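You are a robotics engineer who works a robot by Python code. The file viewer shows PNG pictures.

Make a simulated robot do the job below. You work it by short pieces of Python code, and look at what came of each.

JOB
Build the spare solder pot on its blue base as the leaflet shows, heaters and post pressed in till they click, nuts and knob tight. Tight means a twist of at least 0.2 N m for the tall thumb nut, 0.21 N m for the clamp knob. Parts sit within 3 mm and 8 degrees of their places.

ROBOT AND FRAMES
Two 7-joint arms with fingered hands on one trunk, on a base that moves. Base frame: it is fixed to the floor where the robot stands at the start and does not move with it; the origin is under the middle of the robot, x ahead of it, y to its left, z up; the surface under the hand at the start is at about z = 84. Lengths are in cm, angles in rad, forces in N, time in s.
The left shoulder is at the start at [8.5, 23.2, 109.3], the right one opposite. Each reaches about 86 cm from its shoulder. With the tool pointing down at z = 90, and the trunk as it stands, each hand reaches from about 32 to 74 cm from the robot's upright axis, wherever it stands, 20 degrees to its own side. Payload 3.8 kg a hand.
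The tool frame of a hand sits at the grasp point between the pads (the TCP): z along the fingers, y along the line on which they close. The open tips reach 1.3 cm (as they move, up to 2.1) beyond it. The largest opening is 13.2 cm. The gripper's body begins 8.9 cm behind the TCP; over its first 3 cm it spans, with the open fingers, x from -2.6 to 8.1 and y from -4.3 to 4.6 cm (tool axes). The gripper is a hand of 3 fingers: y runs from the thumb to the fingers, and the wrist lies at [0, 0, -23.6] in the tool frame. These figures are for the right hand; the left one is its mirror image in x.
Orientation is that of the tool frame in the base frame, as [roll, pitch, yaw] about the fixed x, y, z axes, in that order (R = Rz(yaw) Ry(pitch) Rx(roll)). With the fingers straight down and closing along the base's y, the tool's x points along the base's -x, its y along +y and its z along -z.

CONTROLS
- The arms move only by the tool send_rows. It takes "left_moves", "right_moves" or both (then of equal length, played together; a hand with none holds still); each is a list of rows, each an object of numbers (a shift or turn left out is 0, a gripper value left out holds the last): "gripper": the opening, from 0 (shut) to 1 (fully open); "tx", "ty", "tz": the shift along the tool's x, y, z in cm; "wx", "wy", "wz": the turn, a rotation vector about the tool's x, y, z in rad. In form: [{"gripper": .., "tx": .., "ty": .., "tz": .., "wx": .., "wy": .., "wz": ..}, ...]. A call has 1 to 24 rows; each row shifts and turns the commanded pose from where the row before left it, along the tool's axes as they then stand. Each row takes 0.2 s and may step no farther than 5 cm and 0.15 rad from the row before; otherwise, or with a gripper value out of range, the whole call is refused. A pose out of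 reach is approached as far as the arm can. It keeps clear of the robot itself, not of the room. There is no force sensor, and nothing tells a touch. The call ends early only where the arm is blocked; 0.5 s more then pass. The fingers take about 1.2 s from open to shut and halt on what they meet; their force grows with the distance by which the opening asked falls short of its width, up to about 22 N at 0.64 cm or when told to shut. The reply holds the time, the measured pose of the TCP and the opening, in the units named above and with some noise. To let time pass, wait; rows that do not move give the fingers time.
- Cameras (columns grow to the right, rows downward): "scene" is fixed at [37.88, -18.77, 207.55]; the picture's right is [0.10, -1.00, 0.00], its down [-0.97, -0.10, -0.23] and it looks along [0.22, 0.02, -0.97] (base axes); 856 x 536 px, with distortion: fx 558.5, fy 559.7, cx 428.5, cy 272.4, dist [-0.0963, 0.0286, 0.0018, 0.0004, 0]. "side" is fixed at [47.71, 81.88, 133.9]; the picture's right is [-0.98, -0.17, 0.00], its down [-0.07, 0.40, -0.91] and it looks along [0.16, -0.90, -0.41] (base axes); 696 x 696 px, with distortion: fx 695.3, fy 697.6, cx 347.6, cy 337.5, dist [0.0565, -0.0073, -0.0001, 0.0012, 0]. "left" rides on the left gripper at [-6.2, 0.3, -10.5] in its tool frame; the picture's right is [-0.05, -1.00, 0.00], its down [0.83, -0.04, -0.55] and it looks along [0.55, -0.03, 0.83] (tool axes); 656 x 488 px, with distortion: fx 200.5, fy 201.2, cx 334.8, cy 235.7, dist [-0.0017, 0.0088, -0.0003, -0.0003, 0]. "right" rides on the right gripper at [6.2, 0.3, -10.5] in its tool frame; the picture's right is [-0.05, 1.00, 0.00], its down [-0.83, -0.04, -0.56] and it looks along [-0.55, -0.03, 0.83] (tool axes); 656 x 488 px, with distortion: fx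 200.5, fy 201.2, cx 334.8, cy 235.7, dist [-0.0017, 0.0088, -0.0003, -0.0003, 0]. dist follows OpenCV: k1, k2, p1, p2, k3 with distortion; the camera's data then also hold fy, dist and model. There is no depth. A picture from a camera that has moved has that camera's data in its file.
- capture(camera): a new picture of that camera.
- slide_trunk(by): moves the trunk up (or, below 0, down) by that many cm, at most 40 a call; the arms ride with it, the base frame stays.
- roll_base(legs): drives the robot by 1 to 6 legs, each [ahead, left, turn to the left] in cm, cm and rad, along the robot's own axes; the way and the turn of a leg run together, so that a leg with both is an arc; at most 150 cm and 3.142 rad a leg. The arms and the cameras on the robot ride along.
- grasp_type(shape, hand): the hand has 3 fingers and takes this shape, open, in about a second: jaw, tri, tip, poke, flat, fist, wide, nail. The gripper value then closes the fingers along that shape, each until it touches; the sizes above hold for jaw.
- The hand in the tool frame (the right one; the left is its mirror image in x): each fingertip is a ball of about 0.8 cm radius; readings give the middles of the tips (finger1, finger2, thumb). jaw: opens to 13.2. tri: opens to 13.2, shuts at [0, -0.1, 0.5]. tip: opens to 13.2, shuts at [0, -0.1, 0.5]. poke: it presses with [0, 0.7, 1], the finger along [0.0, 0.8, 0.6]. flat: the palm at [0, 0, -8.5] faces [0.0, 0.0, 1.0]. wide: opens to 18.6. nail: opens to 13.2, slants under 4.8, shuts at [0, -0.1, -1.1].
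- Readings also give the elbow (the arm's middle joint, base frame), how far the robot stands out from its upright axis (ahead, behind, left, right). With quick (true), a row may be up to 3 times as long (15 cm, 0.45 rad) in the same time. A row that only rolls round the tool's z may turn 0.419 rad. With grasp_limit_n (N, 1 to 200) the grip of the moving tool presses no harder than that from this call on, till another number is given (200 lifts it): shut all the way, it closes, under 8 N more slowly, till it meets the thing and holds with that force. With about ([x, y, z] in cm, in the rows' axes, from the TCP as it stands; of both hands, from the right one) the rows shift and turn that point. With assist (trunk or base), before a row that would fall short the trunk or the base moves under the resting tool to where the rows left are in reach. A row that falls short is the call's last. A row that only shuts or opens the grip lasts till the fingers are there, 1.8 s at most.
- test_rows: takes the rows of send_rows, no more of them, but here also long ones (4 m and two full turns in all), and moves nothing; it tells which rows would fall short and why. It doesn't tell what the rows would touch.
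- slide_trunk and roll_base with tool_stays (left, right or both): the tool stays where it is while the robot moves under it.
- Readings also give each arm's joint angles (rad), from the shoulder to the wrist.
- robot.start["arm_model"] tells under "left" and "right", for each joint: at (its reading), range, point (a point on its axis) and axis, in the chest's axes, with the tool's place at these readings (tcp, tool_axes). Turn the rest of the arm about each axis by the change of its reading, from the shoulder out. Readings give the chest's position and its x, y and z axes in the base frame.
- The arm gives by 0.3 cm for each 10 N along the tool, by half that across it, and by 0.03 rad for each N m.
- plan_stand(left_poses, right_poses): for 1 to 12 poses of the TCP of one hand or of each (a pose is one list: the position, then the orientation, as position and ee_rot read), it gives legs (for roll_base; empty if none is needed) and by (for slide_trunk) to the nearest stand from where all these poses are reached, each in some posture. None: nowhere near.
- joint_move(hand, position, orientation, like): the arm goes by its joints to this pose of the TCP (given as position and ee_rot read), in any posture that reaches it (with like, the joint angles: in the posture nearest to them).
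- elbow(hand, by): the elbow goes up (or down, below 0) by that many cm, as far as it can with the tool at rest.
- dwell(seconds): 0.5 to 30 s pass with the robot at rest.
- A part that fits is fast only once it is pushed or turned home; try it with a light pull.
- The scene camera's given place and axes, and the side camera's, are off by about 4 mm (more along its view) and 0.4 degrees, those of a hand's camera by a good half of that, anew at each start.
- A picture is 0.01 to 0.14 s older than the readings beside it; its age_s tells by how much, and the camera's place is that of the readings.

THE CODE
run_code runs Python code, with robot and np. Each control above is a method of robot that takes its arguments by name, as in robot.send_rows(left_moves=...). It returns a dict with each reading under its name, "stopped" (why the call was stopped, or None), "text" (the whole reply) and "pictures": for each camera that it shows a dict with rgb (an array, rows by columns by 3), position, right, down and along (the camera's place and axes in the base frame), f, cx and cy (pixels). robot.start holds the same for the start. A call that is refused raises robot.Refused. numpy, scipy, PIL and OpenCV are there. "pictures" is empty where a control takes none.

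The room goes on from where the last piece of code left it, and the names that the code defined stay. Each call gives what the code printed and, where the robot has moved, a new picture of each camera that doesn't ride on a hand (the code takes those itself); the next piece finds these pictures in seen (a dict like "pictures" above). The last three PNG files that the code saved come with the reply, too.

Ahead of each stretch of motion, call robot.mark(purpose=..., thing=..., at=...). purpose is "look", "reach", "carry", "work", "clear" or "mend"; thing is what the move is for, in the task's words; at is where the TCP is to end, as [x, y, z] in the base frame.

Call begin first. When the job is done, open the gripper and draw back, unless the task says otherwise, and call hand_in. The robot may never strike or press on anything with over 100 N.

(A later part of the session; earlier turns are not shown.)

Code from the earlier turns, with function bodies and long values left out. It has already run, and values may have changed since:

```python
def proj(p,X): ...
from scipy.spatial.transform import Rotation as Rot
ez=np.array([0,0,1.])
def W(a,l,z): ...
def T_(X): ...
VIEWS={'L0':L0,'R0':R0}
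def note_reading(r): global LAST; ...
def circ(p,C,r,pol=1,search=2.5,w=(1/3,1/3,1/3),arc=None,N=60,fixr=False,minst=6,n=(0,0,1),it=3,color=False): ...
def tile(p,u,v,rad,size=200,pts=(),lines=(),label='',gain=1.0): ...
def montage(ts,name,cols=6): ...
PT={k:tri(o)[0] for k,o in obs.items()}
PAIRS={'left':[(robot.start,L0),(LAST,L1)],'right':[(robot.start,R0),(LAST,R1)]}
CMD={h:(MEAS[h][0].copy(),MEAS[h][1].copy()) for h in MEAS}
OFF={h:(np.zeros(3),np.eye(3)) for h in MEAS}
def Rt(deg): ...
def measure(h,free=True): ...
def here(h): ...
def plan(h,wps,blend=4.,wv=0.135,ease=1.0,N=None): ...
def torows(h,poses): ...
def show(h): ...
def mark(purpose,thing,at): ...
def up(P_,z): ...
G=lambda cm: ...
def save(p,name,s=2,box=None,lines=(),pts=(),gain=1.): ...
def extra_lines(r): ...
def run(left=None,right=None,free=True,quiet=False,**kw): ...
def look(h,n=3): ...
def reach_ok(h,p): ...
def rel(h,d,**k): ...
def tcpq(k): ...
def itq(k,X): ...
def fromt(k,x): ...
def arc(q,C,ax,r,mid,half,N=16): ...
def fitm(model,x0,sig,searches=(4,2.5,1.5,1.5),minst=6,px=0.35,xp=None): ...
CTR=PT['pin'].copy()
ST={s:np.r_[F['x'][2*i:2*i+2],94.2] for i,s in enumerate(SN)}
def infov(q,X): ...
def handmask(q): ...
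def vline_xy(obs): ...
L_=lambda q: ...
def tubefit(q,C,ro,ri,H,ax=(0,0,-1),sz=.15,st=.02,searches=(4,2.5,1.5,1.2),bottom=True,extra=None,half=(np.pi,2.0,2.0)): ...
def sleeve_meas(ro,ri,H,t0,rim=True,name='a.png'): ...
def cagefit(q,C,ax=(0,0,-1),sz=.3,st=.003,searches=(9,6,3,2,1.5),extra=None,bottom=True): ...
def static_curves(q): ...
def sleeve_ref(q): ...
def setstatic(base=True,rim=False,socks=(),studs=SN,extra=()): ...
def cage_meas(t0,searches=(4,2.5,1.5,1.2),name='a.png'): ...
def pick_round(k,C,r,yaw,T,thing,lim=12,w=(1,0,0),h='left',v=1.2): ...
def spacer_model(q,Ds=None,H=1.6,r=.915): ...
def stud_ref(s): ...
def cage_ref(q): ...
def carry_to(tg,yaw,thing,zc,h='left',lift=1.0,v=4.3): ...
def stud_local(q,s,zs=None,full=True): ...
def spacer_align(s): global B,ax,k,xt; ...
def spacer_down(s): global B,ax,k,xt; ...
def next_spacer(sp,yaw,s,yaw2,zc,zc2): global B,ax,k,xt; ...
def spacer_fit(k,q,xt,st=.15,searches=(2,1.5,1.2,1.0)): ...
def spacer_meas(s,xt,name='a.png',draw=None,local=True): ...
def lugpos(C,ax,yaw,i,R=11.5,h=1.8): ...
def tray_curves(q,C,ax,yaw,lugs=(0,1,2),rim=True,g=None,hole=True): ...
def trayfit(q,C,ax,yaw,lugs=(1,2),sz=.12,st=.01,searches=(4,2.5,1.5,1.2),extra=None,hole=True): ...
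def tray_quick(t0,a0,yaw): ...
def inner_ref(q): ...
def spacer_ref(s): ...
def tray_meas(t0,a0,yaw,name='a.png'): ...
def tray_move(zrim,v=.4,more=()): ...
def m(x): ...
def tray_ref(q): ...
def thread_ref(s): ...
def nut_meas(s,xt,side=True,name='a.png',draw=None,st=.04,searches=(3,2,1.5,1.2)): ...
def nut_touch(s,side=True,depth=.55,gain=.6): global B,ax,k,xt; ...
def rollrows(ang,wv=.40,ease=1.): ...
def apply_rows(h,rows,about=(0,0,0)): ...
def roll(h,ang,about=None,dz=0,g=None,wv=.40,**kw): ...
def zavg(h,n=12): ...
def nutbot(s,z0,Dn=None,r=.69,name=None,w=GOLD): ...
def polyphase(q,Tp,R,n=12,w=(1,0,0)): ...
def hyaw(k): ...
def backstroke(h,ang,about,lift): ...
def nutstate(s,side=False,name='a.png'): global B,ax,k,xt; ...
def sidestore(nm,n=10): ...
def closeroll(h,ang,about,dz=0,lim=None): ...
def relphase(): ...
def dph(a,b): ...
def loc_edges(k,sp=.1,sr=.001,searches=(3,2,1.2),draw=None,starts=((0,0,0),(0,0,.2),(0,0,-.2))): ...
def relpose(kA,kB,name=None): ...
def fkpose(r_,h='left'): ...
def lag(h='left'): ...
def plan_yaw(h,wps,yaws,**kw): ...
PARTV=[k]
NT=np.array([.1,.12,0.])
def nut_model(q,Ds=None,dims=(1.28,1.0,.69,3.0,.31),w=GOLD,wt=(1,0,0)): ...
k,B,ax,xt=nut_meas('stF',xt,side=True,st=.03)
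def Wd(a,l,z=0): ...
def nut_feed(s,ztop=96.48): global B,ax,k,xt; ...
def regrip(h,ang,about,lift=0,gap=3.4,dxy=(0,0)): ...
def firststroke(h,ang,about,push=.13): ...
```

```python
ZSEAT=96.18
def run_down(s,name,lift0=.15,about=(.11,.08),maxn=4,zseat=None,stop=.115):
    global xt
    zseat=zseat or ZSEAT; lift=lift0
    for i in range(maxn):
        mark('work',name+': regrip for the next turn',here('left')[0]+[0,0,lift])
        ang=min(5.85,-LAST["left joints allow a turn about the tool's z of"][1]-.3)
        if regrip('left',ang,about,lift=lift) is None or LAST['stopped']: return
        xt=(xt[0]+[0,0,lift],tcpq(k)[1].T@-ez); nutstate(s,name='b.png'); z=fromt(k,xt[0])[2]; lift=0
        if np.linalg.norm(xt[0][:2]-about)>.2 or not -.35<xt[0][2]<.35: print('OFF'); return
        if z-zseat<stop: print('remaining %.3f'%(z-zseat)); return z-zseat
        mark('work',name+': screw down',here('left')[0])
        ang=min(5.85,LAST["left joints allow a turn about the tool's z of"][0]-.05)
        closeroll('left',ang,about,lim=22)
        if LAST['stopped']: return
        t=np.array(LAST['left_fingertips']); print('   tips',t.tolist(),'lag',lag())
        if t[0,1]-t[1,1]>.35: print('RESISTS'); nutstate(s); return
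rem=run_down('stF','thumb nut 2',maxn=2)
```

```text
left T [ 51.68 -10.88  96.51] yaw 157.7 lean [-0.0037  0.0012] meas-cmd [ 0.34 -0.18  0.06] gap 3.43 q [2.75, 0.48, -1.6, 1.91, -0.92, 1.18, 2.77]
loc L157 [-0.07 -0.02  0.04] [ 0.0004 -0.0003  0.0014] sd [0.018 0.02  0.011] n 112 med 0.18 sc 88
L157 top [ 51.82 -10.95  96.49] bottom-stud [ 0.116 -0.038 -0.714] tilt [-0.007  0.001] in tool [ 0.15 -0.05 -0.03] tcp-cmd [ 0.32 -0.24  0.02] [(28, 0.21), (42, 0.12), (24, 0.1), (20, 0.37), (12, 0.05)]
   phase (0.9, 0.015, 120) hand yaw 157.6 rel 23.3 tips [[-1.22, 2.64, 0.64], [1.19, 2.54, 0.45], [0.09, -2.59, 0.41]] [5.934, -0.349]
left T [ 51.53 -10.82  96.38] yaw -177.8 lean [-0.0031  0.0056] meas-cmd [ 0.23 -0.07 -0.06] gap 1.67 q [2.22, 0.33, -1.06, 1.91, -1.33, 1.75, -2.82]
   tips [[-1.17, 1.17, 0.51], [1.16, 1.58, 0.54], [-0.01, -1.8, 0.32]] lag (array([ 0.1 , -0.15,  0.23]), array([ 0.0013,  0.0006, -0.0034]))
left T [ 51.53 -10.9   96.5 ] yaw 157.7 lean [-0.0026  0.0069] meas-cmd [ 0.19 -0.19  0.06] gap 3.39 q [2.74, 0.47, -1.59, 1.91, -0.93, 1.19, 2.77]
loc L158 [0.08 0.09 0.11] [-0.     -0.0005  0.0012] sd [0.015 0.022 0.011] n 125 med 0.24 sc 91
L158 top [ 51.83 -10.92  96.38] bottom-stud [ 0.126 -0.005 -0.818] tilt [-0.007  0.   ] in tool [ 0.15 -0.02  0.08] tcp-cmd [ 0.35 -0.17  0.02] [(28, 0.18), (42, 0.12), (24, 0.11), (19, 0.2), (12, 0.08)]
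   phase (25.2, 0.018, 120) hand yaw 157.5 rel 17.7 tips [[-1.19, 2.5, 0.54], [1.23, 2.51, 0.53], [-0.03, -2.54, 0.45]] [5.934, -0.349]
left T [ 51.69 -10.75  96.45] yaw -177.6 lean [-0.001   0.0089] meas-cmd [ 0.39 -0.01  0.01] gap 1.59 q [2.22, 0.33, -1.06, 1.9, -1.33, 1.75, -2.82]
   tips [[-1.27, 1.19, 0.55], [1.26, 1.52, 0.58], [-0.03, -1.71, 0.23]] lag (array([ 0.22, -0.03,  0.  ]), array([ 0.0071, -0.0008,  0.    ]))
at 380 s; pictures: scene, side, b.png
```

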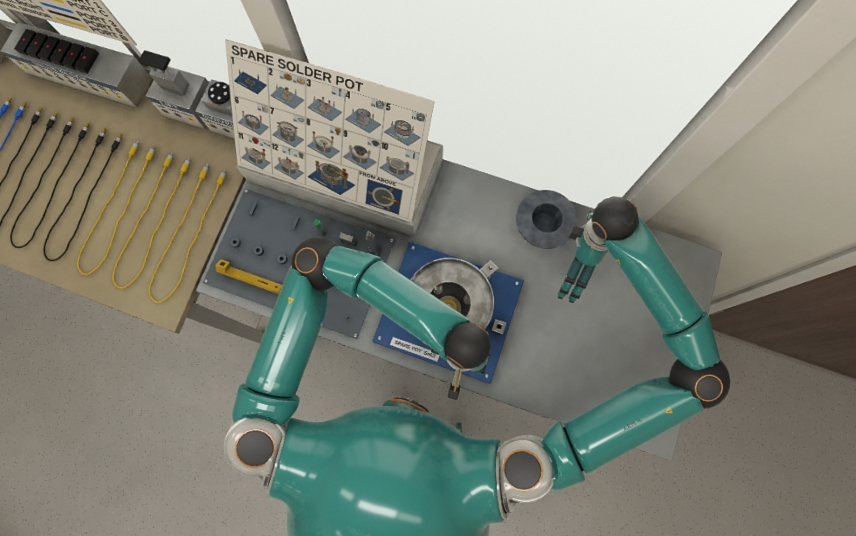

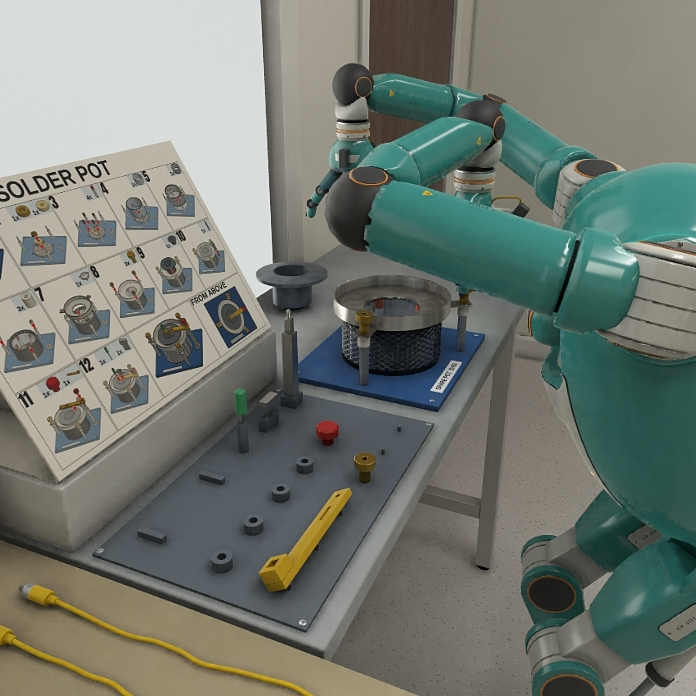

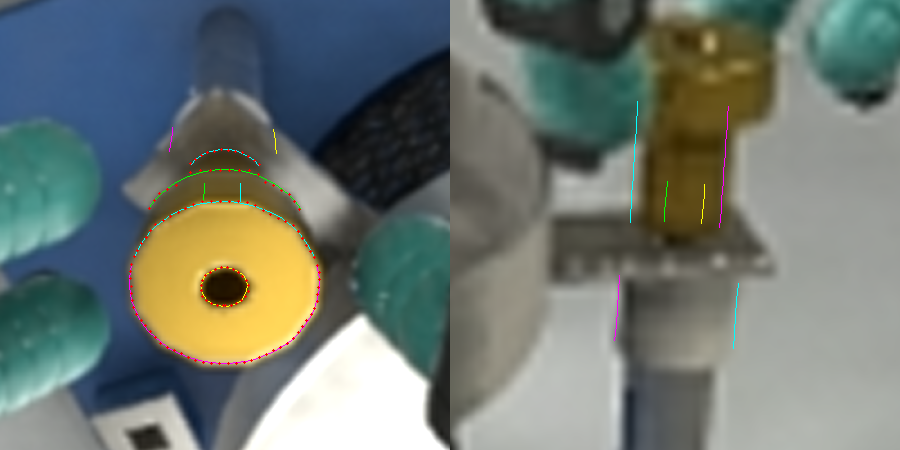

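```python
rem=run_down('stF','thumb nut 2',lift0=0,maxn=1,zseat=96.0,about=(.13,.04))
if not LAST['stopped'] and np.array(LAST['left_fingertips'])[0,1]-np.array(LAST['left_fingertips'])[1,1]<.1:
    mark('work','thumb nut 2: regrip for the last turn',here('left')[0])
    regrip('left',5.85,(.13,.04)); nutstate('stF',side=True,name='a.png')
```

```text
left T [ 51.79 -10.8   96.48] yaw 157.8 lean [-0.0008  0.0063] meas-cmd [ 0.47 -0.1   0.04] gap 3.46 q [2.74, 0.48, -1.59, 1.91, -0.93, 1.19, 2.78]
loc L159 [-0.11 -0.09  0.01] [ 0.0005 -0.0002  0.0006] sd [0.015 0.022 0.011] n 122 med 0.23 sc 92
L159 top [ 51.82 -10.96  96.27] bottom-stud [ 0.128 -0.028 -0.925] tilt [-0.003  0.004] in tool [0.16 0.02 0.15] tcp-cmd [ 0.36 -0.18 -0.02] [(28, 0.23), (42, 0.12), (24, 0.1), (20, 0.38), (11, 0.04)]
   phase (26.2, 0.017, 120) hand yaw 157.8 rel 18.4 tips [[-1.15, 2.49, 0.48], [1.12, 2.55, 0.48], [-0.02, -2.59, 0.4]] [5.934, -0.349]
left T [ 51.56 -10.85  96.55] yaw -177.5 lean [0.0023 0.0046] meas-cmd [ 0.26 -0.1   0.1 ] gap 1.81 q [2.22, 0.33, -1.06, 1.91, -1.34, 1.74, -2.82]
   tips [[-1.22, 1.23, 0.39], [1.18, 1.41, 0.47], [0.08, -1.64, 0.29]] lag (array([ 0.22, -0.13,  0.1 ]), array([ 0.0011, -0.0064, -0.0009]))
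left T [ 51.62 -10.85  96.55] yaw 157.8 lean [-0.002   0.0042] meas-cmd [ 0.29 -0.15  0.11] gap 3.42 q [2.78, 0.47, -1.63, 1.92, -0.89, 1.15, 2.74]
loc L160 [-0.01 -0.05  0.12] [ 0.0008 -0.0007  0.002 ] sd [0.015 0.022 0.011] n 129 med 0.28 sc 87
L160 top [ 51.79 -10.92  96.25] bottom-stud [ 0.089 -0.022 -0.953] tilt [-0.006 -0.004] in tool [ 0.17 -0.01  0.17] tcp-cmd [ 0.3  -0.17 -0.03] [(28, 0.21), (42, 0.18), (24, 0.08), (20, 0.24), (12, 0.14), (6, 0.71), (6, 0.14), (6, 0.26)]
   phase (7.7, 0.015, 120) hand yaw 157.7 rel 0.0 tips [[-1.22, 2.54, 0.47], [1.18, 2.52, 0.46], [0.01, -2.57, 0.47]] [5.934, -0.349]
at 395 s; pictures: scene, side, b.png, a.png
```

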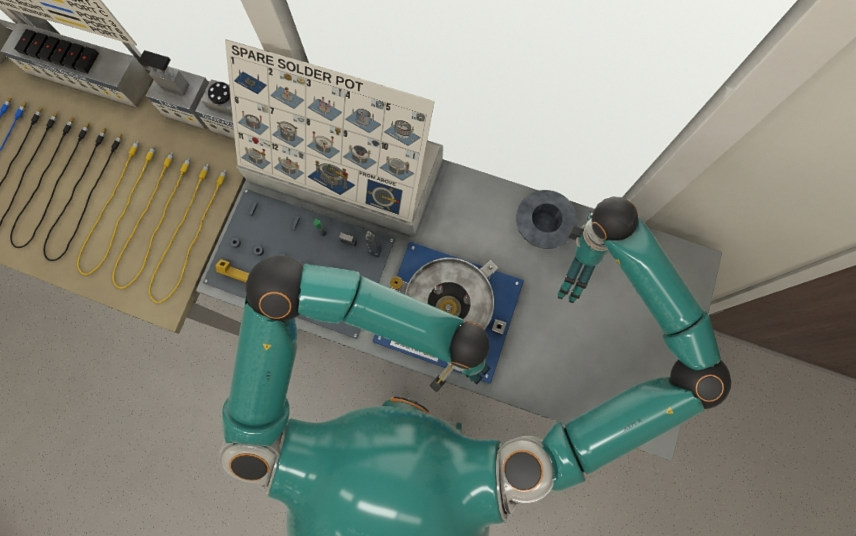

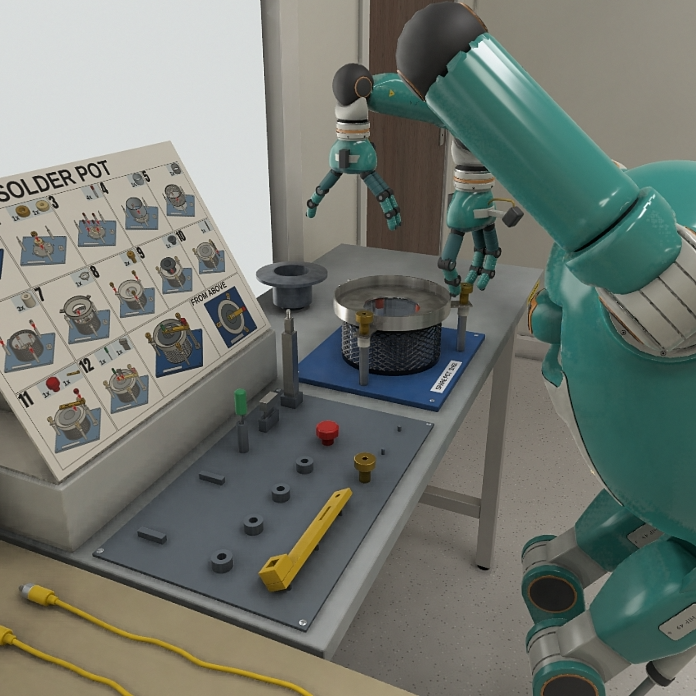

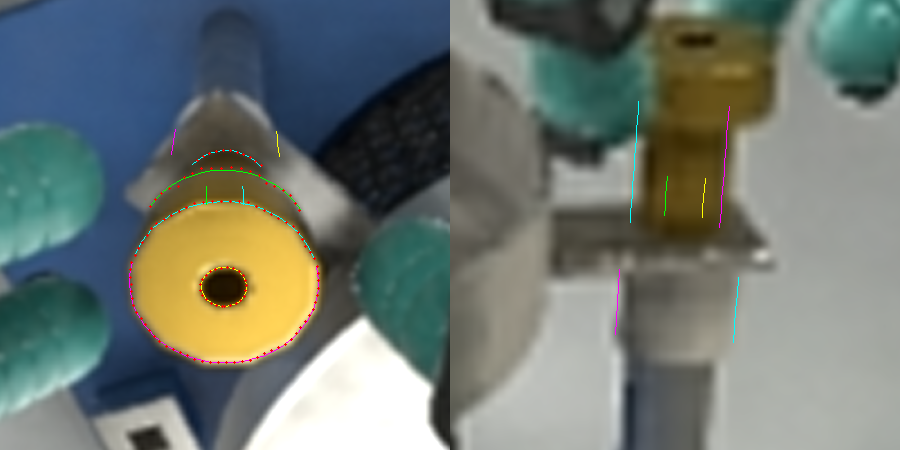

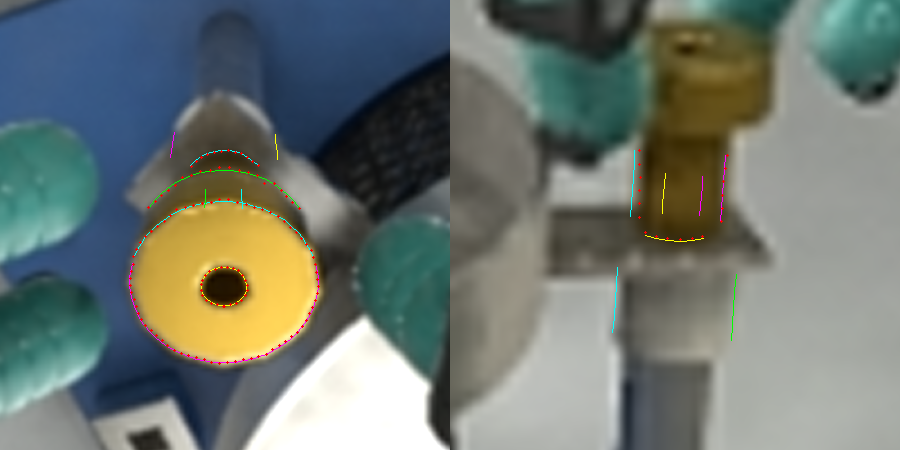

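```python
def nutin(s,zt):
    """nut's place in the tool from its known axis"""
    global k,xt
    k,q=look('left',5); q=loc_edges(k); X=up(ST[s],zt)+NOFF.get(s,0)
    F=fitm(lambda x:[(q,arc(q,np.r_[x,zt],-ez,.31,0,3.1,24),dict(w=(1,0,0),minst=8))],X[:2],[.3,.3],searches=(4,2.5,1.5))
    Tp=np.r_[F['x'],zt]; xt=(itq(k,Tp),tcpq(k)[1].T@-ez); ph=polyphase(q,Tp,1.28); t=np.array(LAST['left_fingertips'])
    print('  ',k,'hole',np.round(T_(Tp),2),'in tool',np.round(xt[0],2),'phase',ph,'yaw %.1f rel %.1f'%(hyaw(k),(ph[0]-hyaw(k))%30),'fingers %.2f'%(t[0,1]-t[1,1]),'tcp-cmd',np.round(T_(tcpq(k)[0]-CMD['left'][0]),2))
    return ph[0],t[0,1]-t[1,1],tile(q,*proj(q,Tp),50,300,lines=[proj(q,arc(q,Tp,-ez,1.28,0,3.1,60))])
NOFF={}
ims=[]; w0,d0,im=nutin('stF',96.25); ims.append(im)
mark('work','thumb nut 2: seat and tighten',here('left')[0]-[0,0,.05])
closeroll('left',np.radians(135),(.13,.04),dz=.05,lim=200); w1,d1,im=nutin('stF',96.21); ims.append(im); montage(ims,'a.png')
```

```text
loc L161 [-0.01 -0.05  0.12] [ 0.0009 -0.0008  0.0019] sd [0.015 0.022 0.011] n 132 med 0.27 sc 90
   L161 hole [ 51.8  -10.92  96.25] in tool [ 0.17 -0.01  0.16] phase (7.8, 0.015, 120) yaw 157.7 rel 0.1 fingers 0.02 tcp-cmd [ 0.3  -0.17 -0.03]
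left T [ 52.   -10.83  96.4 ] yaw 22.2 lean [ 0.0018 -0.0027] meas-cmd [ 0.43 -0.06  0.  ] gap 1.7 q [2.43, 0.43, -1.28, 1.91, -1.18, 1.49, 0.58]
loc L162 [0.   0.13 0.07] [-0.0009 -0.0005 -0.    ] sd [0.014 0.016 0.015] n 44 med 0.24 sc 33
   L162 hole [ 51.73 -10.93  96.21] in tool [0.14 0.02 0.21] phase (7.0, 0.019, 69) yaw 22.2 rel 14.8 fingers -0.04 tcp-cmd [ 0.29 -0.12  0.02]
at 397 s; pictures: scene, side, a.png
```

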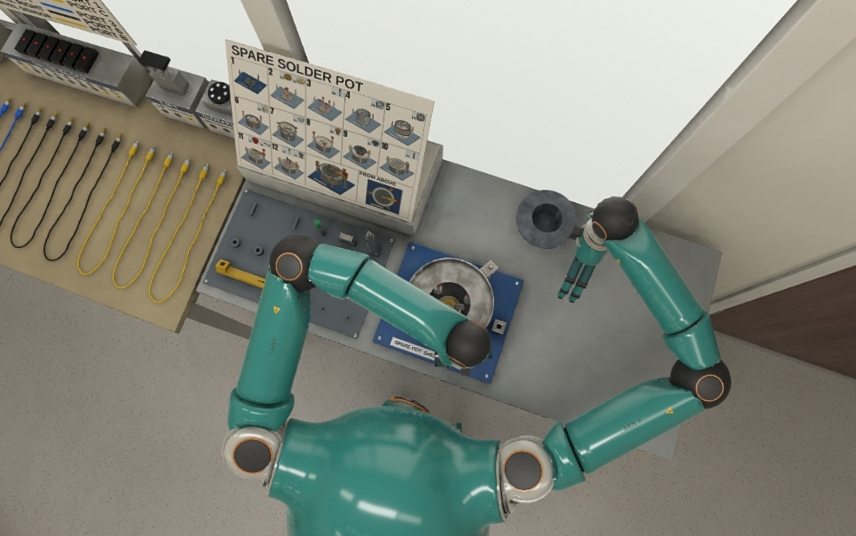

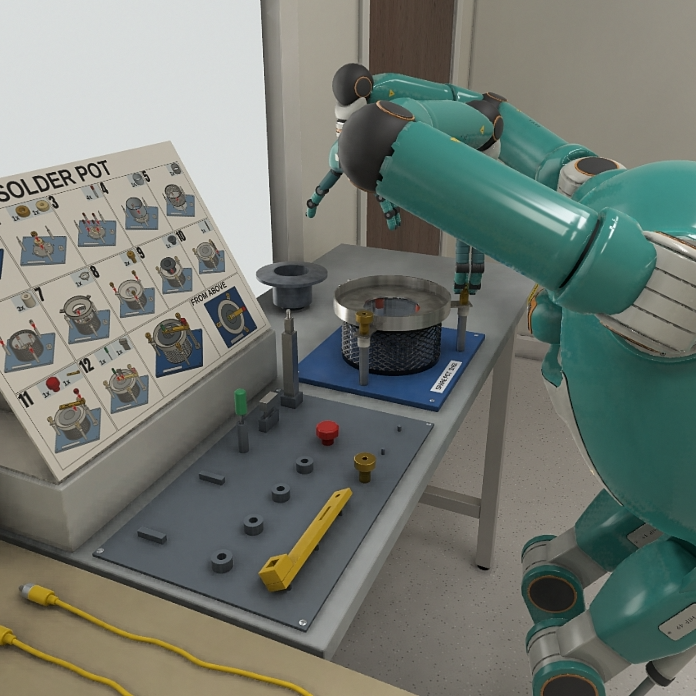

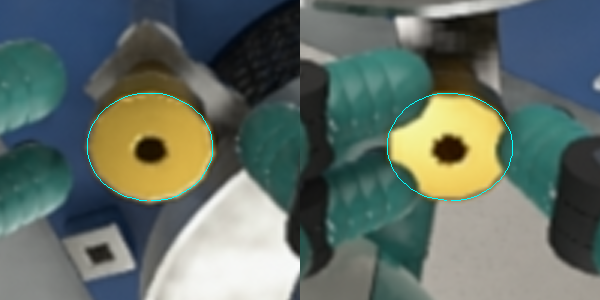

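```python
def tighten(s,zt,about,step=45,dmax=.7,maxn=5):
    ims=[]; t=np.array(LAST['left_fingertips']); d=t[0,1]-t[1,1]
    for i in range(maxn):
        st_=step if d<.1 else (35 if d<.3 else 20)
        if LAST["left joints allow a turn about the tool's z of"][0]<np.radians(st_)+.05: print('END OF STROKE'); break
        roll('left',np.radians(st_),about=about,wv=.3); w,d,im=nutin(s,zt); ims.append(im)
        if d>dmax or LAST['stopped']: break
    if ims: montage(ims,'a.png')
    return d
tighten('stF',96.19,(.13,.04),maxn=3)
```

```text
left T [ 51.75 -11.03  96.42] yaw -22.6 lean [-0.0019  0.0025] meas-cmd [ 0.21 -0.16  0.02] gap 1.73 q [2.35, 0.39, -1.21, 1.9, -1.24, 1.58, -0.17]
loc L163 [-0.05 -0.07  0.01] [ 0.0005 -0.0003  0.001 ] sd [0.013 0.016 0.012] n 74 med 0.26 sc 50
   L163 hole [ 51.76 -10.92  96.19] in tool [0.08 0.05 0.17] phase (24.6, 0.012, 75) yaw -22.6 rel 17.2 fingers -0.04 tcp-cmd [ 0.28 -0.13 -0.03]
left T [ 51.68 -10.95  96.4 ] yaw -67.3 lean [-0.0036  0.0017] meas-cmd [ 0.23 -0.03  0.01] gap 1.72 q [2.27, 0.36, -1.13, 1.9, -1.3, 1.67, -0.92]
loc L164 [ 0.   -0.02 -0.07] [ 0.0005  0.001  -0.0002] sd [0.015 0.017 0.013] n 90 med 0.19 sc 71
   L164 hole [ 51.71 -10.95  96.19] in tool [0.05 0.05 0.25] phase (19.0, 0.015, 65) yaw -67.2 rel 26.2 fingers 0.06 tcp-cmd [ 0.24 -0.09  0.05]
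left T [ 51.71 -10.83  96.39] yaw -111.8 lean [0.0006 0.0094] meas-cmd [ 0.37  0.05 -0.01] gap 1.65 q [2.21, 0.32, -1.07, 1.9, -1.34, 1.75, -1.67]
loc L165 [0.03 0.04 0.03] [-0.0002 -0.0006  0.001 ] sd [0.016 0.026 0.01 ] n 106 med 0.24 sc 85
   L165 hole [ 51.72 -10.9   96.19] in tool [-0.12  0.06  0.2 ] phase (12.7, 0.016, 58) yaw -111.9 rel 4.6 fingers 0.03 tcp-cmd [ 0.36  0.11 -0.01]
at 401 s; pictures: scene, side, a.png
```

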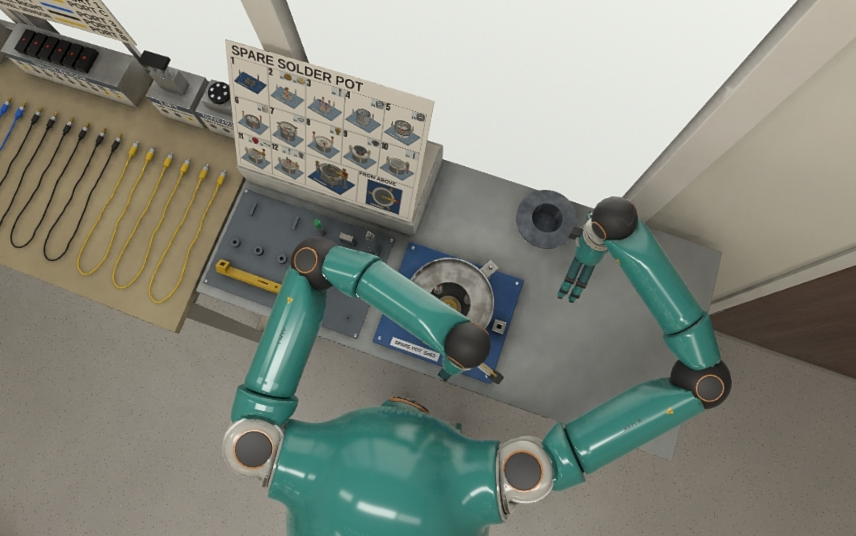

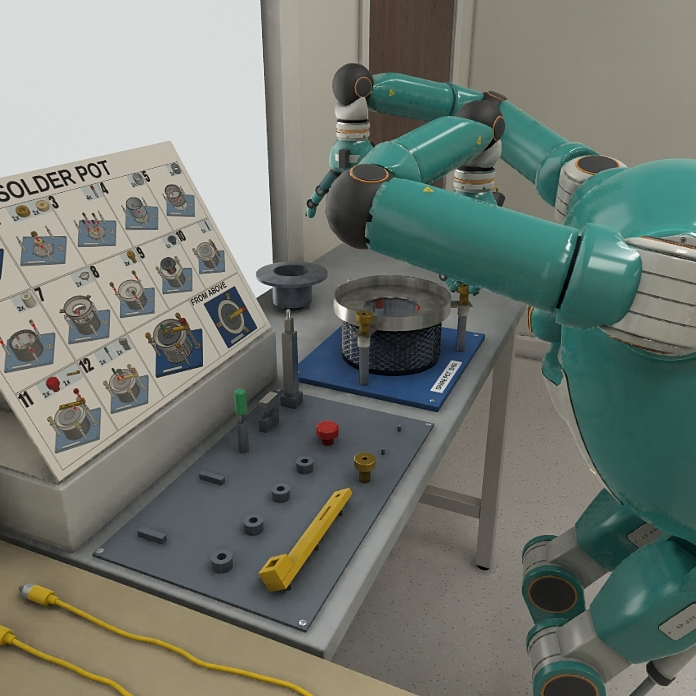

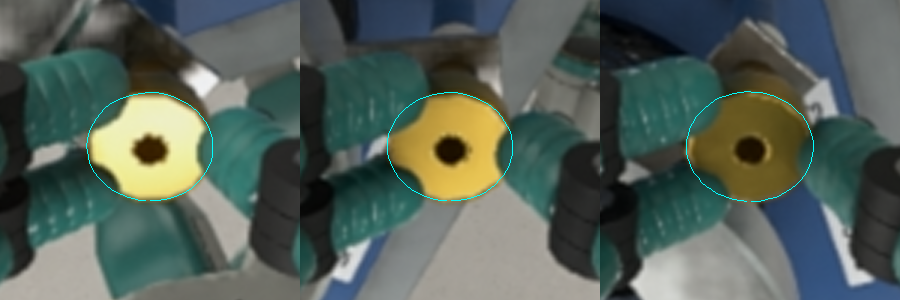

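```python
tighten('stF',96.18,(.1,.04),step=35,maxn=2); print(LAST['left_fingertips'],LAST["left joints allow a turn about the tool's z of"],lag())
```

```text
left T [ 52.21 -10.6   96.42] yaw -146.8 lean [0.0046 0.0099] meas-cmd [0.89 0.23 0.03] gap 1.56 q [2.22, 0.34, -1.07, 1.9, -1.34, 1.75, -2.29]
loc L166 [ 0.04 -0.05  0.04] [-0.0009  0.0005  0.    ] sd [0.018 0.022 0.009] n 138 med 0.18 sc 110
   L166 hole [ 51.77 -10.91  96.18] in tool [-0.53  0.07  0.18] phase (10.4, 0.015, 63) yaw -146.8 rel 7.2 fingers 1.36 tcp-cmd [ 0.86  0.26 -0.02]
[[-1.18, 1.81, 0.65], [1.26, 0.45, 0.22], [0.02, -1.63, 0.42]] [0.698, -5.76] (array([0.8 , 0.33, 0.1 ]), array([ 0.0079, -0.0096,  0.0112]))
at 402 s; pictures: scene, side, a.png
```

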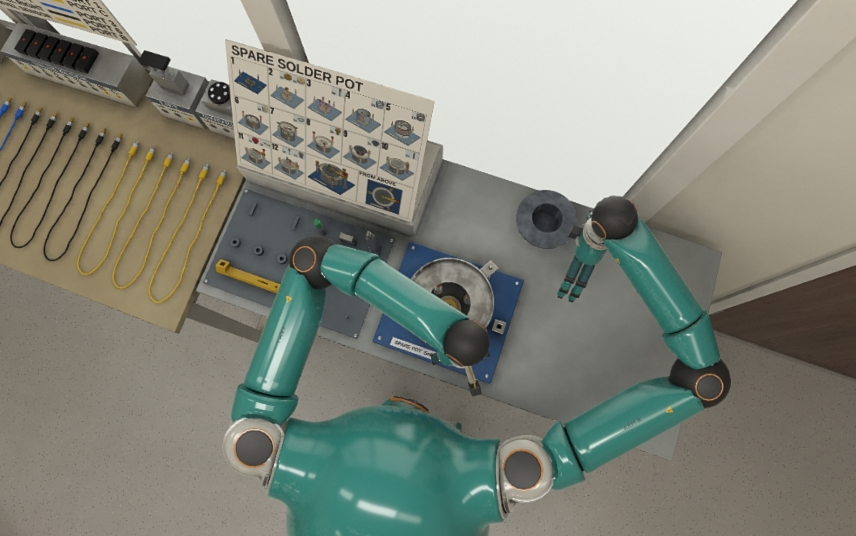

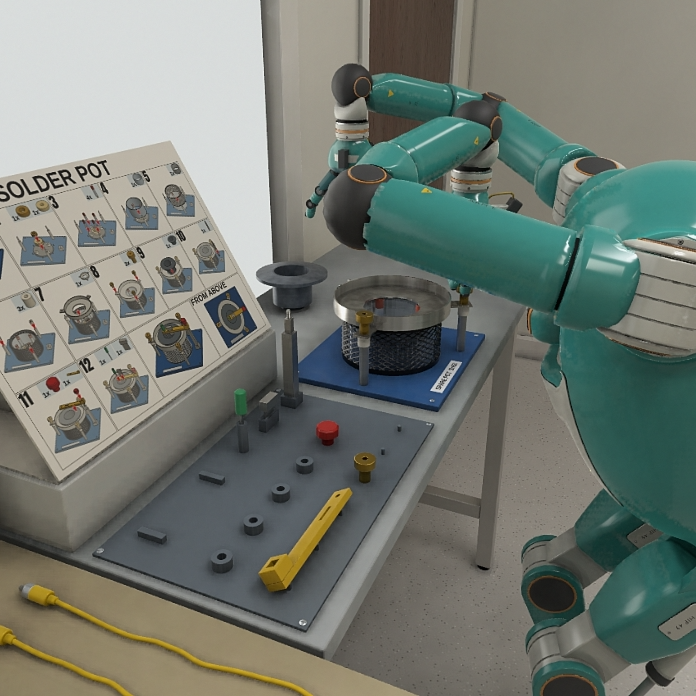

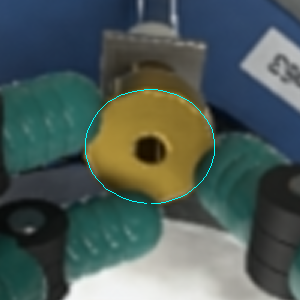

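```python
kA,qA=look('left',6)
mark('clear','thumb nut 2',here('left')[0]+[0,0,4])
r=note_reading(robot.send_rows(left_moves=[{'gripper':G(4.2)}])); measure('left',True); show('left')
kB,qB=look('left',6); x=relpose(kA,kB); print('lag',lag()); nutin('stF',96.18)
tg=up(PT['n1'],90.3)-Rt(70)@np.r_[NT[:2],0]
pl=plan_yaw('left',[dict(d=(0,0,4),v=2.2,b=2),dict(p=up(tg,100)+Wd(0,-8),v=4,b=5),dict(p=up(tg,93),v=3,b=2),dict(p=tg,v=2)],(-147.3,70),hold=1)
print(len(pl),[np.round(T_(p[0]),1).tolist() for p in pl],max(np.linalg.norm([r['wx'],r['wy'],r['wz']]) for r in torows('left',pl)),reach_ok('left',pl))
```

```text
left T [ 51.49 -11.    96.44] yaw -147.5 lean [-0.0004  0.009 ] meas-cmd [ 0.17 -0.17  0.05] gap 4.24 q [2.22, 0.33, -1.07, 1.9, -1.33, 1.74, -2.29]
relpose n 210 t [-0.863 -0.488  0.071] rot [-0.0013  0.0057 -0.0136] sd [0.0001 0.0003 0.0003] med 0.39
lag (array([ 0.07, -0.2 ,  0.15]), array([ 0.0059, -0.0036, -0.0019]))
loc L169 [-0.06 -0.    0.1 ] [-0.0012  0.0001  0.0005] sd [0.014 0.02  0.01 ] n 152 med 0.18 sc 127
   L169 hole [ 51.76 -10.94  96.18] in tool [0.2  0.04 0.19] phase (12.3, 0.014, 118) yaw -147.5 rel 9.8 fingers -0.04 tcp-cmd [ 0.26 -0.18 -0.03]
30 [[51.3, -10.8, 96.9], [51.3, -10.8, 98.0], [51.3, -10.8, 99.0], [51.3, -10.2, 100.0], [51.4, -8.4, 100.4], [51.5, -6.5, 100.3], [51.6, -4.5, 100.3], [51.7, -2.6, 100.3], [51.7, -0.7, 100.2], [51.8, 1.2, 100.2], [51.9, 3.1, 100.2], [52.0, 5.1, 100.2], [52.1, 7.0, 100.1], [52.2, 8.9, 100.1], [52.2, 10.8, 100.1], [52.3, 12.7, 100.1], [52.4, 14.7, 100.0], [52.5, 16.6, 99.9], [52.5, 18.4, 99.5], [52.6, 20.1, 98.9], [52.6, 21.3, 98.3], [52.6, 22.5, 97.5], [52.6, 23.7, 96.6], [52.6, 24.8, 95.6], [52.6, 25.8, 94.7], [52.6, 26.9, 93.7], [52.6, 27.6, 92.6], [52.6, 27.8, 91.7], [52.6, 27.8, 90.7], [52.6, 27.8, 90.3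]] 0.13555188047386138 True
at 404 s; pictures: scene, side
```

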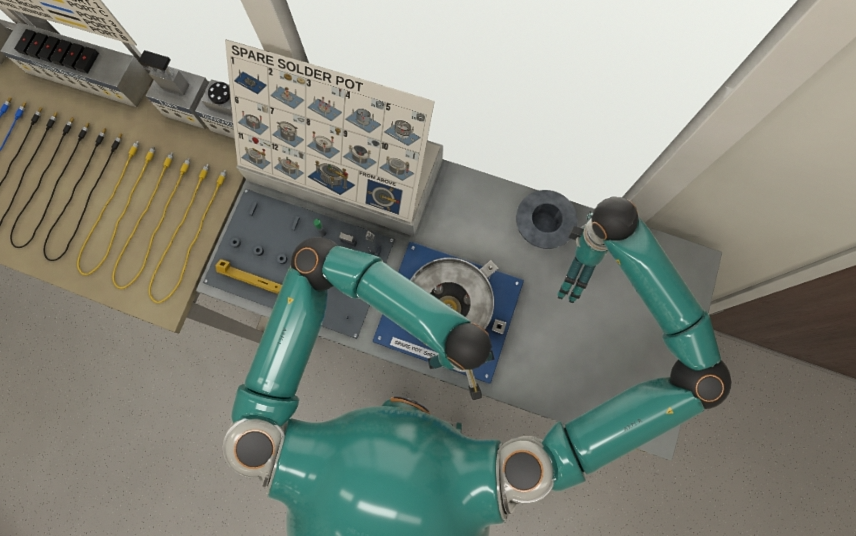

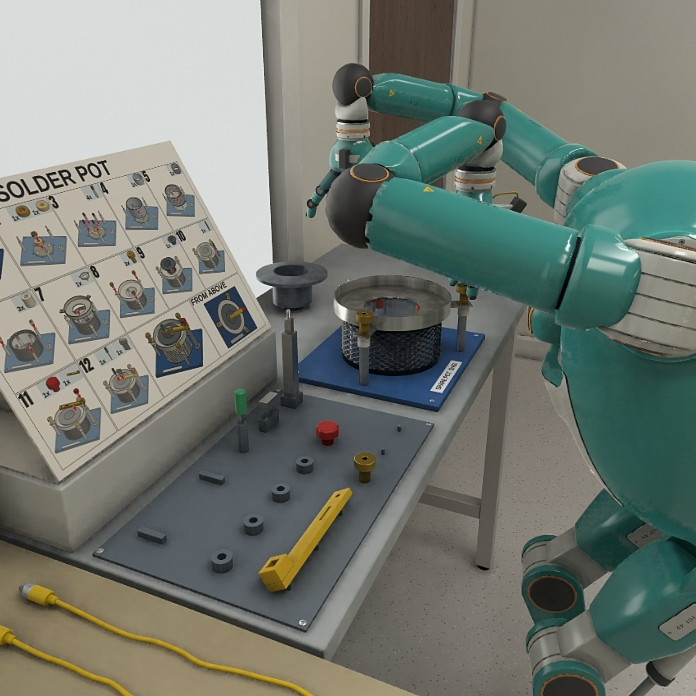

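```python
print([r_['left_joint angles'] for r_,_ in PAIRS['left'][-2:]])
for i,(r_,pic) in enumerate(PAIRS['left']):
    p,R=fkpose(r_); t=T_(p)
    if np.linalg.norm((p-CTR)[:2])<7 and 91.5<t[2]<94.5 and r_['left_finger_gap']<2:
        y=np.degrees(Rot.from_matrix(R@Rt(0).T).as_euler('xyz')[2]); print(i,r_['time'],np.round(t,2),'yaw %.2f'%y,np.round(T_(R[:,2])[:2],4),r_['left_joint angles'],r_['chest position'][2])
```

```text
[[2.218, 0.337, -1.068, 1.902, -1.339, 1.749, -2.29], [2.222, 0.326, -1.066, 1.902, -1.332, 1.744, -2.29]]
13 57.1 [58.28 -8.92 94.32] yaw 44.94 [ 0.0032 -0.0023] [2.55, 0.496, -1.566, 1.789, -1.087, 1.295, 0.702] 107.31
14 57.9 [58.34 -9.02 93.34] yaw 44.95 [-0.03    0.0221] [2.531, 0.464, -1.576, 1.749, -1.073, 1.318, 0.682] 107.31
15 59.3 [58.37 -9.03 92.35] yaw 44.88 [-0.0264  0.0224] [2.519, 0.457, -1.588, 1.758, -1.093, 1.3, 0.691] 107.31
16 60.3 [58.35 -9.15 92.07] yaw 45.06 [-0.0255  0.0223] [2.515, 0.45, -1.59, 1.754, -1.098, 1.297, 0.696] 107.29
17 61.3 [58.47 -8.98 92.32] yaw 45.08 [-0.0295  0.0268] [2.517, 0.452, -1.588, 1.754, -1.093, 1.304, 0.695] 107.41
22 72.8 [65.2  -8.81 93.71] yaw 45.08 [-0.0019 -0.0011] [2.496, 0.436, -1.602, 1.525, -1.091, 1.356, 0.499] 107.22
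23 73.7 [65.49 -9.14 93.34] yaw 45.15 [-0.0467  0.0668] [2.496, 0.36, -1.614, 1.412, -1.058, 1.442, 0.459] 107.22
24 74.7 [65.58 -9.24 92.65] yaw 45.03 [-0.0492  0.0744] [2.487, 0.347, -1.621, 1.403, -1.065, 1.44, 0.457] 107.22
25 76.0 [65.64 -9.27 91.93] yaw 45.09 [-0.0478  0.0762] [2.477, 0.342, -1.627, 1.405, -1.075, 1.431, 0.461] 107.16
26 77.2 [65.51 -9.31 92.31] yaw 45.13 [-0.0474  0.0737] [2.482, 0.346, -1.623, 1.408, -1.072, 1.433, 0.463] 107.25
31 89.9 [65.33 -1.85 93.83] yaw 45.05 [0.0036 0.0042] [2.48, 0.632, -1.637, 1.691, -1.114, 1.339, 0.456] 107.23
32 90.7 [65.58 -1.88 93.26] yaw 45.01 [-0.0242  0.0437] [2.475, 0.59, -1.649, 1.637, -1.1, 1.379, 0.436] 107.23
33 91.5 [65.61 -2.01 92.65] yaw 45.13 [-0.0249  0.0412] [2.466, 0.585, -1.653, 1.639, -1.108, 1.368, 0.442] 107.22
34 92.8 [65.48 -2.02 92.08] yaw 45.06 [-0.0223  0.0428] [2.456, 0.581, -1.658, 1.644, -1.121, 1.358, 0.447] 107.29
35 93.7 [65.48 -2.12 92.06] yaw 45.04 [-0.0282  0.0422] [2.457, 0.581, -1.655, 1.642, -1.115, 1.363, 0.445] 107.16
40 106.7 [58.28 -1.91 93.77] yaw 45.12 [-0.0038 -0.0018] [2.543, 0.7, -1.641, 1.96, -1.096, 1.25, 0.639] 107.42
41 107.6 [58.44 -2.28 93.52] yaw 45.10 [-0.0057  0.0459] [2.555, 0.651, -1.651, 1.923, -1.091, 1.283, 0.646] 107.42
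42 108.6 [58.6  -2.22 92.8 ] yaw 45.08 [-0.0134  0.0422] [2.539, 0.648, -1.658, 1.92, -1.1, 1.274, 0.641] 107.42
43 109.9 [58.46 -2.14 92.09] yaw 45.03 [-0.0114  0.0426] [2.541, 0.639, -1.679, 1.925, -1.107, 1.25, 0.644] 107.42
44 110.7 [58.46 -2.12 92.18] yaw 45.10 [-0.0148  0.0428] [2.543, 0.641, -1.676, 1.923, -1.101, 1.255, 0.642] 107.34
at 404 s; pictures: none, as the robot has not moved
```

```python
tg=up(PT['n1'],90.3)-Rt(45)@np.r_[NT[:2],0]
pl=plan_yaw('left',[dict(d=(0,0,4),v=2.2,b=2),dict(p=up(tg,100)+Wd(0,-8),v=4,b=5),dict(p=up(tg,93),v=3,b=2),dict(p=tg,v=2)],(-147.3,45),hold=1,wv=.148)
print(len(pl),max(np.linalg.norm([r['wx'],r['wy'],r['wz']]) for r in torows('left',pl)))
if len(pl)>24:
    pl=plan('left',[dict(d=(0,0,4),v=2.2,b=2),dict(p=up(tg,100)+Wd(0,-8),v=4,b=5),dict(p=up(tg,93),v=3,b=2),dict(p=tg,v=2)],N=18)
    n=18; kk=np.arange(n-1)+.5; sp=np.minimum(1,np.minimum(kk,n-1-kk)/1.5); u=np.r_[0,np.cumsum(sp)/sp.sum()]
    R0=CMD['left'][1]; R1=OFF['left'][1].T@Rt(45); Rz=lambda d:Rot.from_euler('z',d,degrees=True).as_matrix(); dy=45+147.3; E=Rot.from_matrix(R1@(Rz(dy)@R0).T).as_rotvec()
    pl=[(P_,Rot.from_rotvec(E*t).as_matrix()@Rz(dy*t)@R0,g) for (P_,_,g),t in zip(pl,u)]
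rows=torows('left',pl); mw=max(np.linalg.norm([r['wx'],r['wy'],r['wz']]) for r in rows); print(len(pl),mw,max(np.linalg.norm([r['tx'],r['ty'],r['tz']]) for r in rows))
mark('reach','thumb nut 3',tg)
if reach_ok('left',pl):
    run(pl,**(dict(quick=True) if mw>.149 else {})); k,q=look('left',4); f=circ(q,PT['n1'],1.28,search=6); print(np.round(T_(f['C']),2),f['r'],f['rms'],np.round(itq(k,f['C']),2)); save(q,'a.png',1.6); PARTV.append(k)
```

```text
25 0.14605150427160962
18 0.21441300100506963 3.273858046739351
left T [52.93 27.63 90.29] yaw 45.2 lean [-0.0043 -0.006 ] meas-cmd [ 0.3  -0.1   0.03] gap 4.21 q [1.94, 1.65, -1.3, 2.33, -1.32, 1.48, 0.09]
[52.71 27.52 87.27] 1.238813279911434 0.19260041243444526 [0.21 0.09 3.02]
at 408 s; pictures: scene, side, a.png
```

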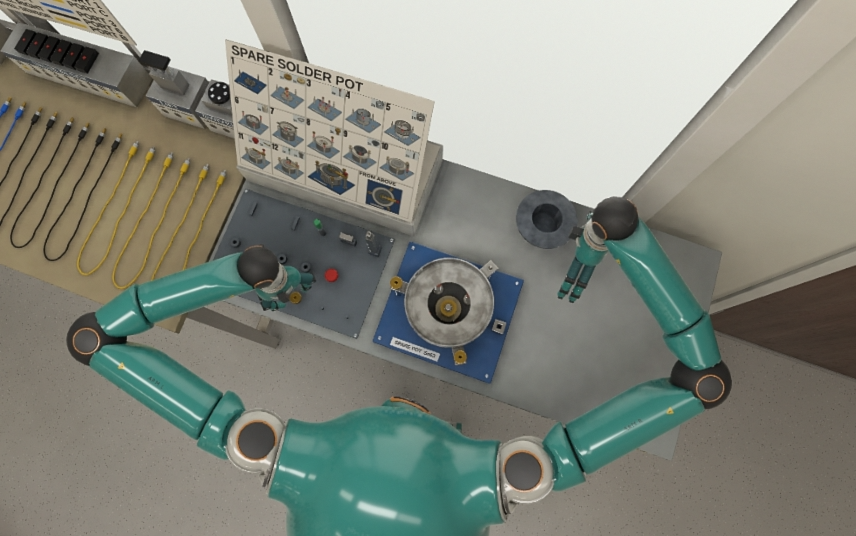

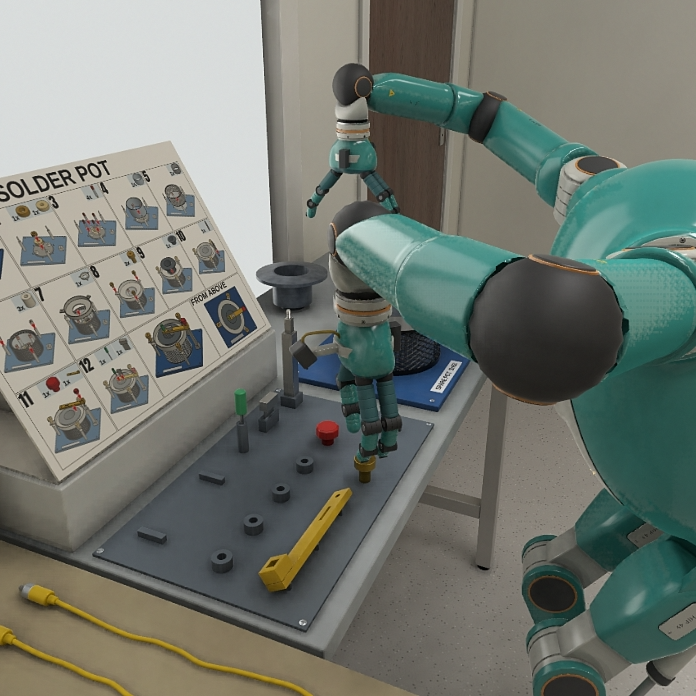

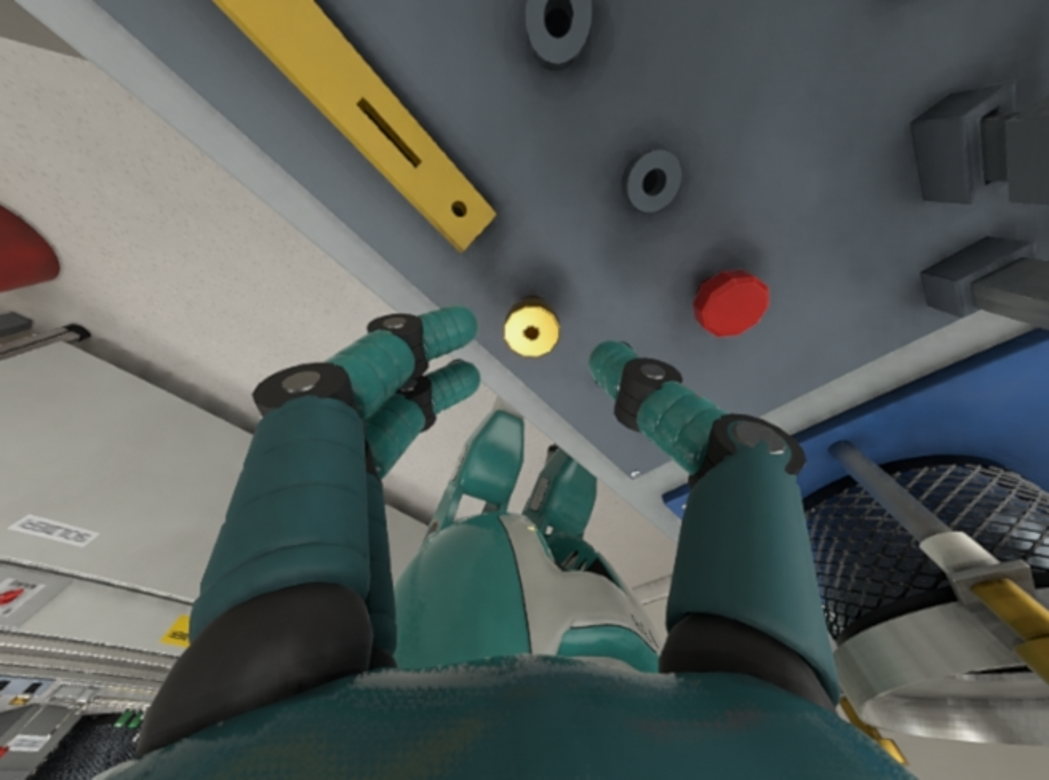

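```python
NT=np.array([.08,.1,.08])
t=pick_round(k,f['C'],1.28,45,NT,'thumb nut 3',lim=14); PARTV.append(list(VIEWS)[-1])
if t is not None:
    tg=up(ST['stB'],97.9)-Rt(188)@np.array([.11,.08,0])
    P_=here('left')[0]
    pl=plan_yaw('left',[dict(d=(0,0,1.2),v=1,b=0),dict(p=up(P_,101.5),v=3.2,b=3),dict(p=up(tg,101.5),v=4.3,b=1.5),dict(p=tg,v=1.5)],(45,188),hold=2,wv=.145)
    print(len(pl)); mark('carry','thumb nut 3',tg)
    if reach_ok('left',pl):
        run(pl); setstatic(True,False,[],['stB'],[tray_ref,thread_ref('stB')]); xt=(np.array([.11,.08,0.]),np.array([0,0,1.]))
        k,B,ax,xt=nut_meas('stB',xt,side=False,draw='b.png',st=.05); print(LAST["left joints allow a turn about the tool's z of"])
```

```text
left T [52.81 27.69 87.45] yaw 45.0 lean [ 0.0043 -0.0015] meas-cmd [0.28 0.09 0.13] gap 4.21 q [1.94, 1.64, -1.39, 2.35, -1.4, 1.41, 0.11]
L171 [0.19 0.13 0.18] 1.23
left gap 1.79 tips [[-1.14, 1.54, 0.54], [1.21, 1.72, 0.48], [0.05, -1.77, 0.45]]
21
left T [ 71.39 -10.96  97.87] yaw -172.3 lean [0.0002 0.0043] meas-cmd [ 0.22 -0.26 -0.  ] gap 1.81 q [2.52, 0.29, -1.59, 1.1, -1.04, 1.51, 2.76]
loc L172 [0.03 0.05 0.09] [-0.0003 -0.0011 -0.0009] sd [0.014 0.015 0.013] n 87 med 0.3 sc 58
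L172 top [ 71.81 -10.93  97.63] bottom-stud [ 0.146 -0.094  0.427] tilt [-0.021 -0.01 ] in tool [0.32 0.04 0.2 ] tcp-cmd [ 0.31 -0.22 -0.05] [(23, 0.31), (27, 0.13), (24, 0.1), (12, 0.59), (12, 0.19)]
[5.76, -0.698]
at 415 s; pictures: scene, side, b.png, a.png
```

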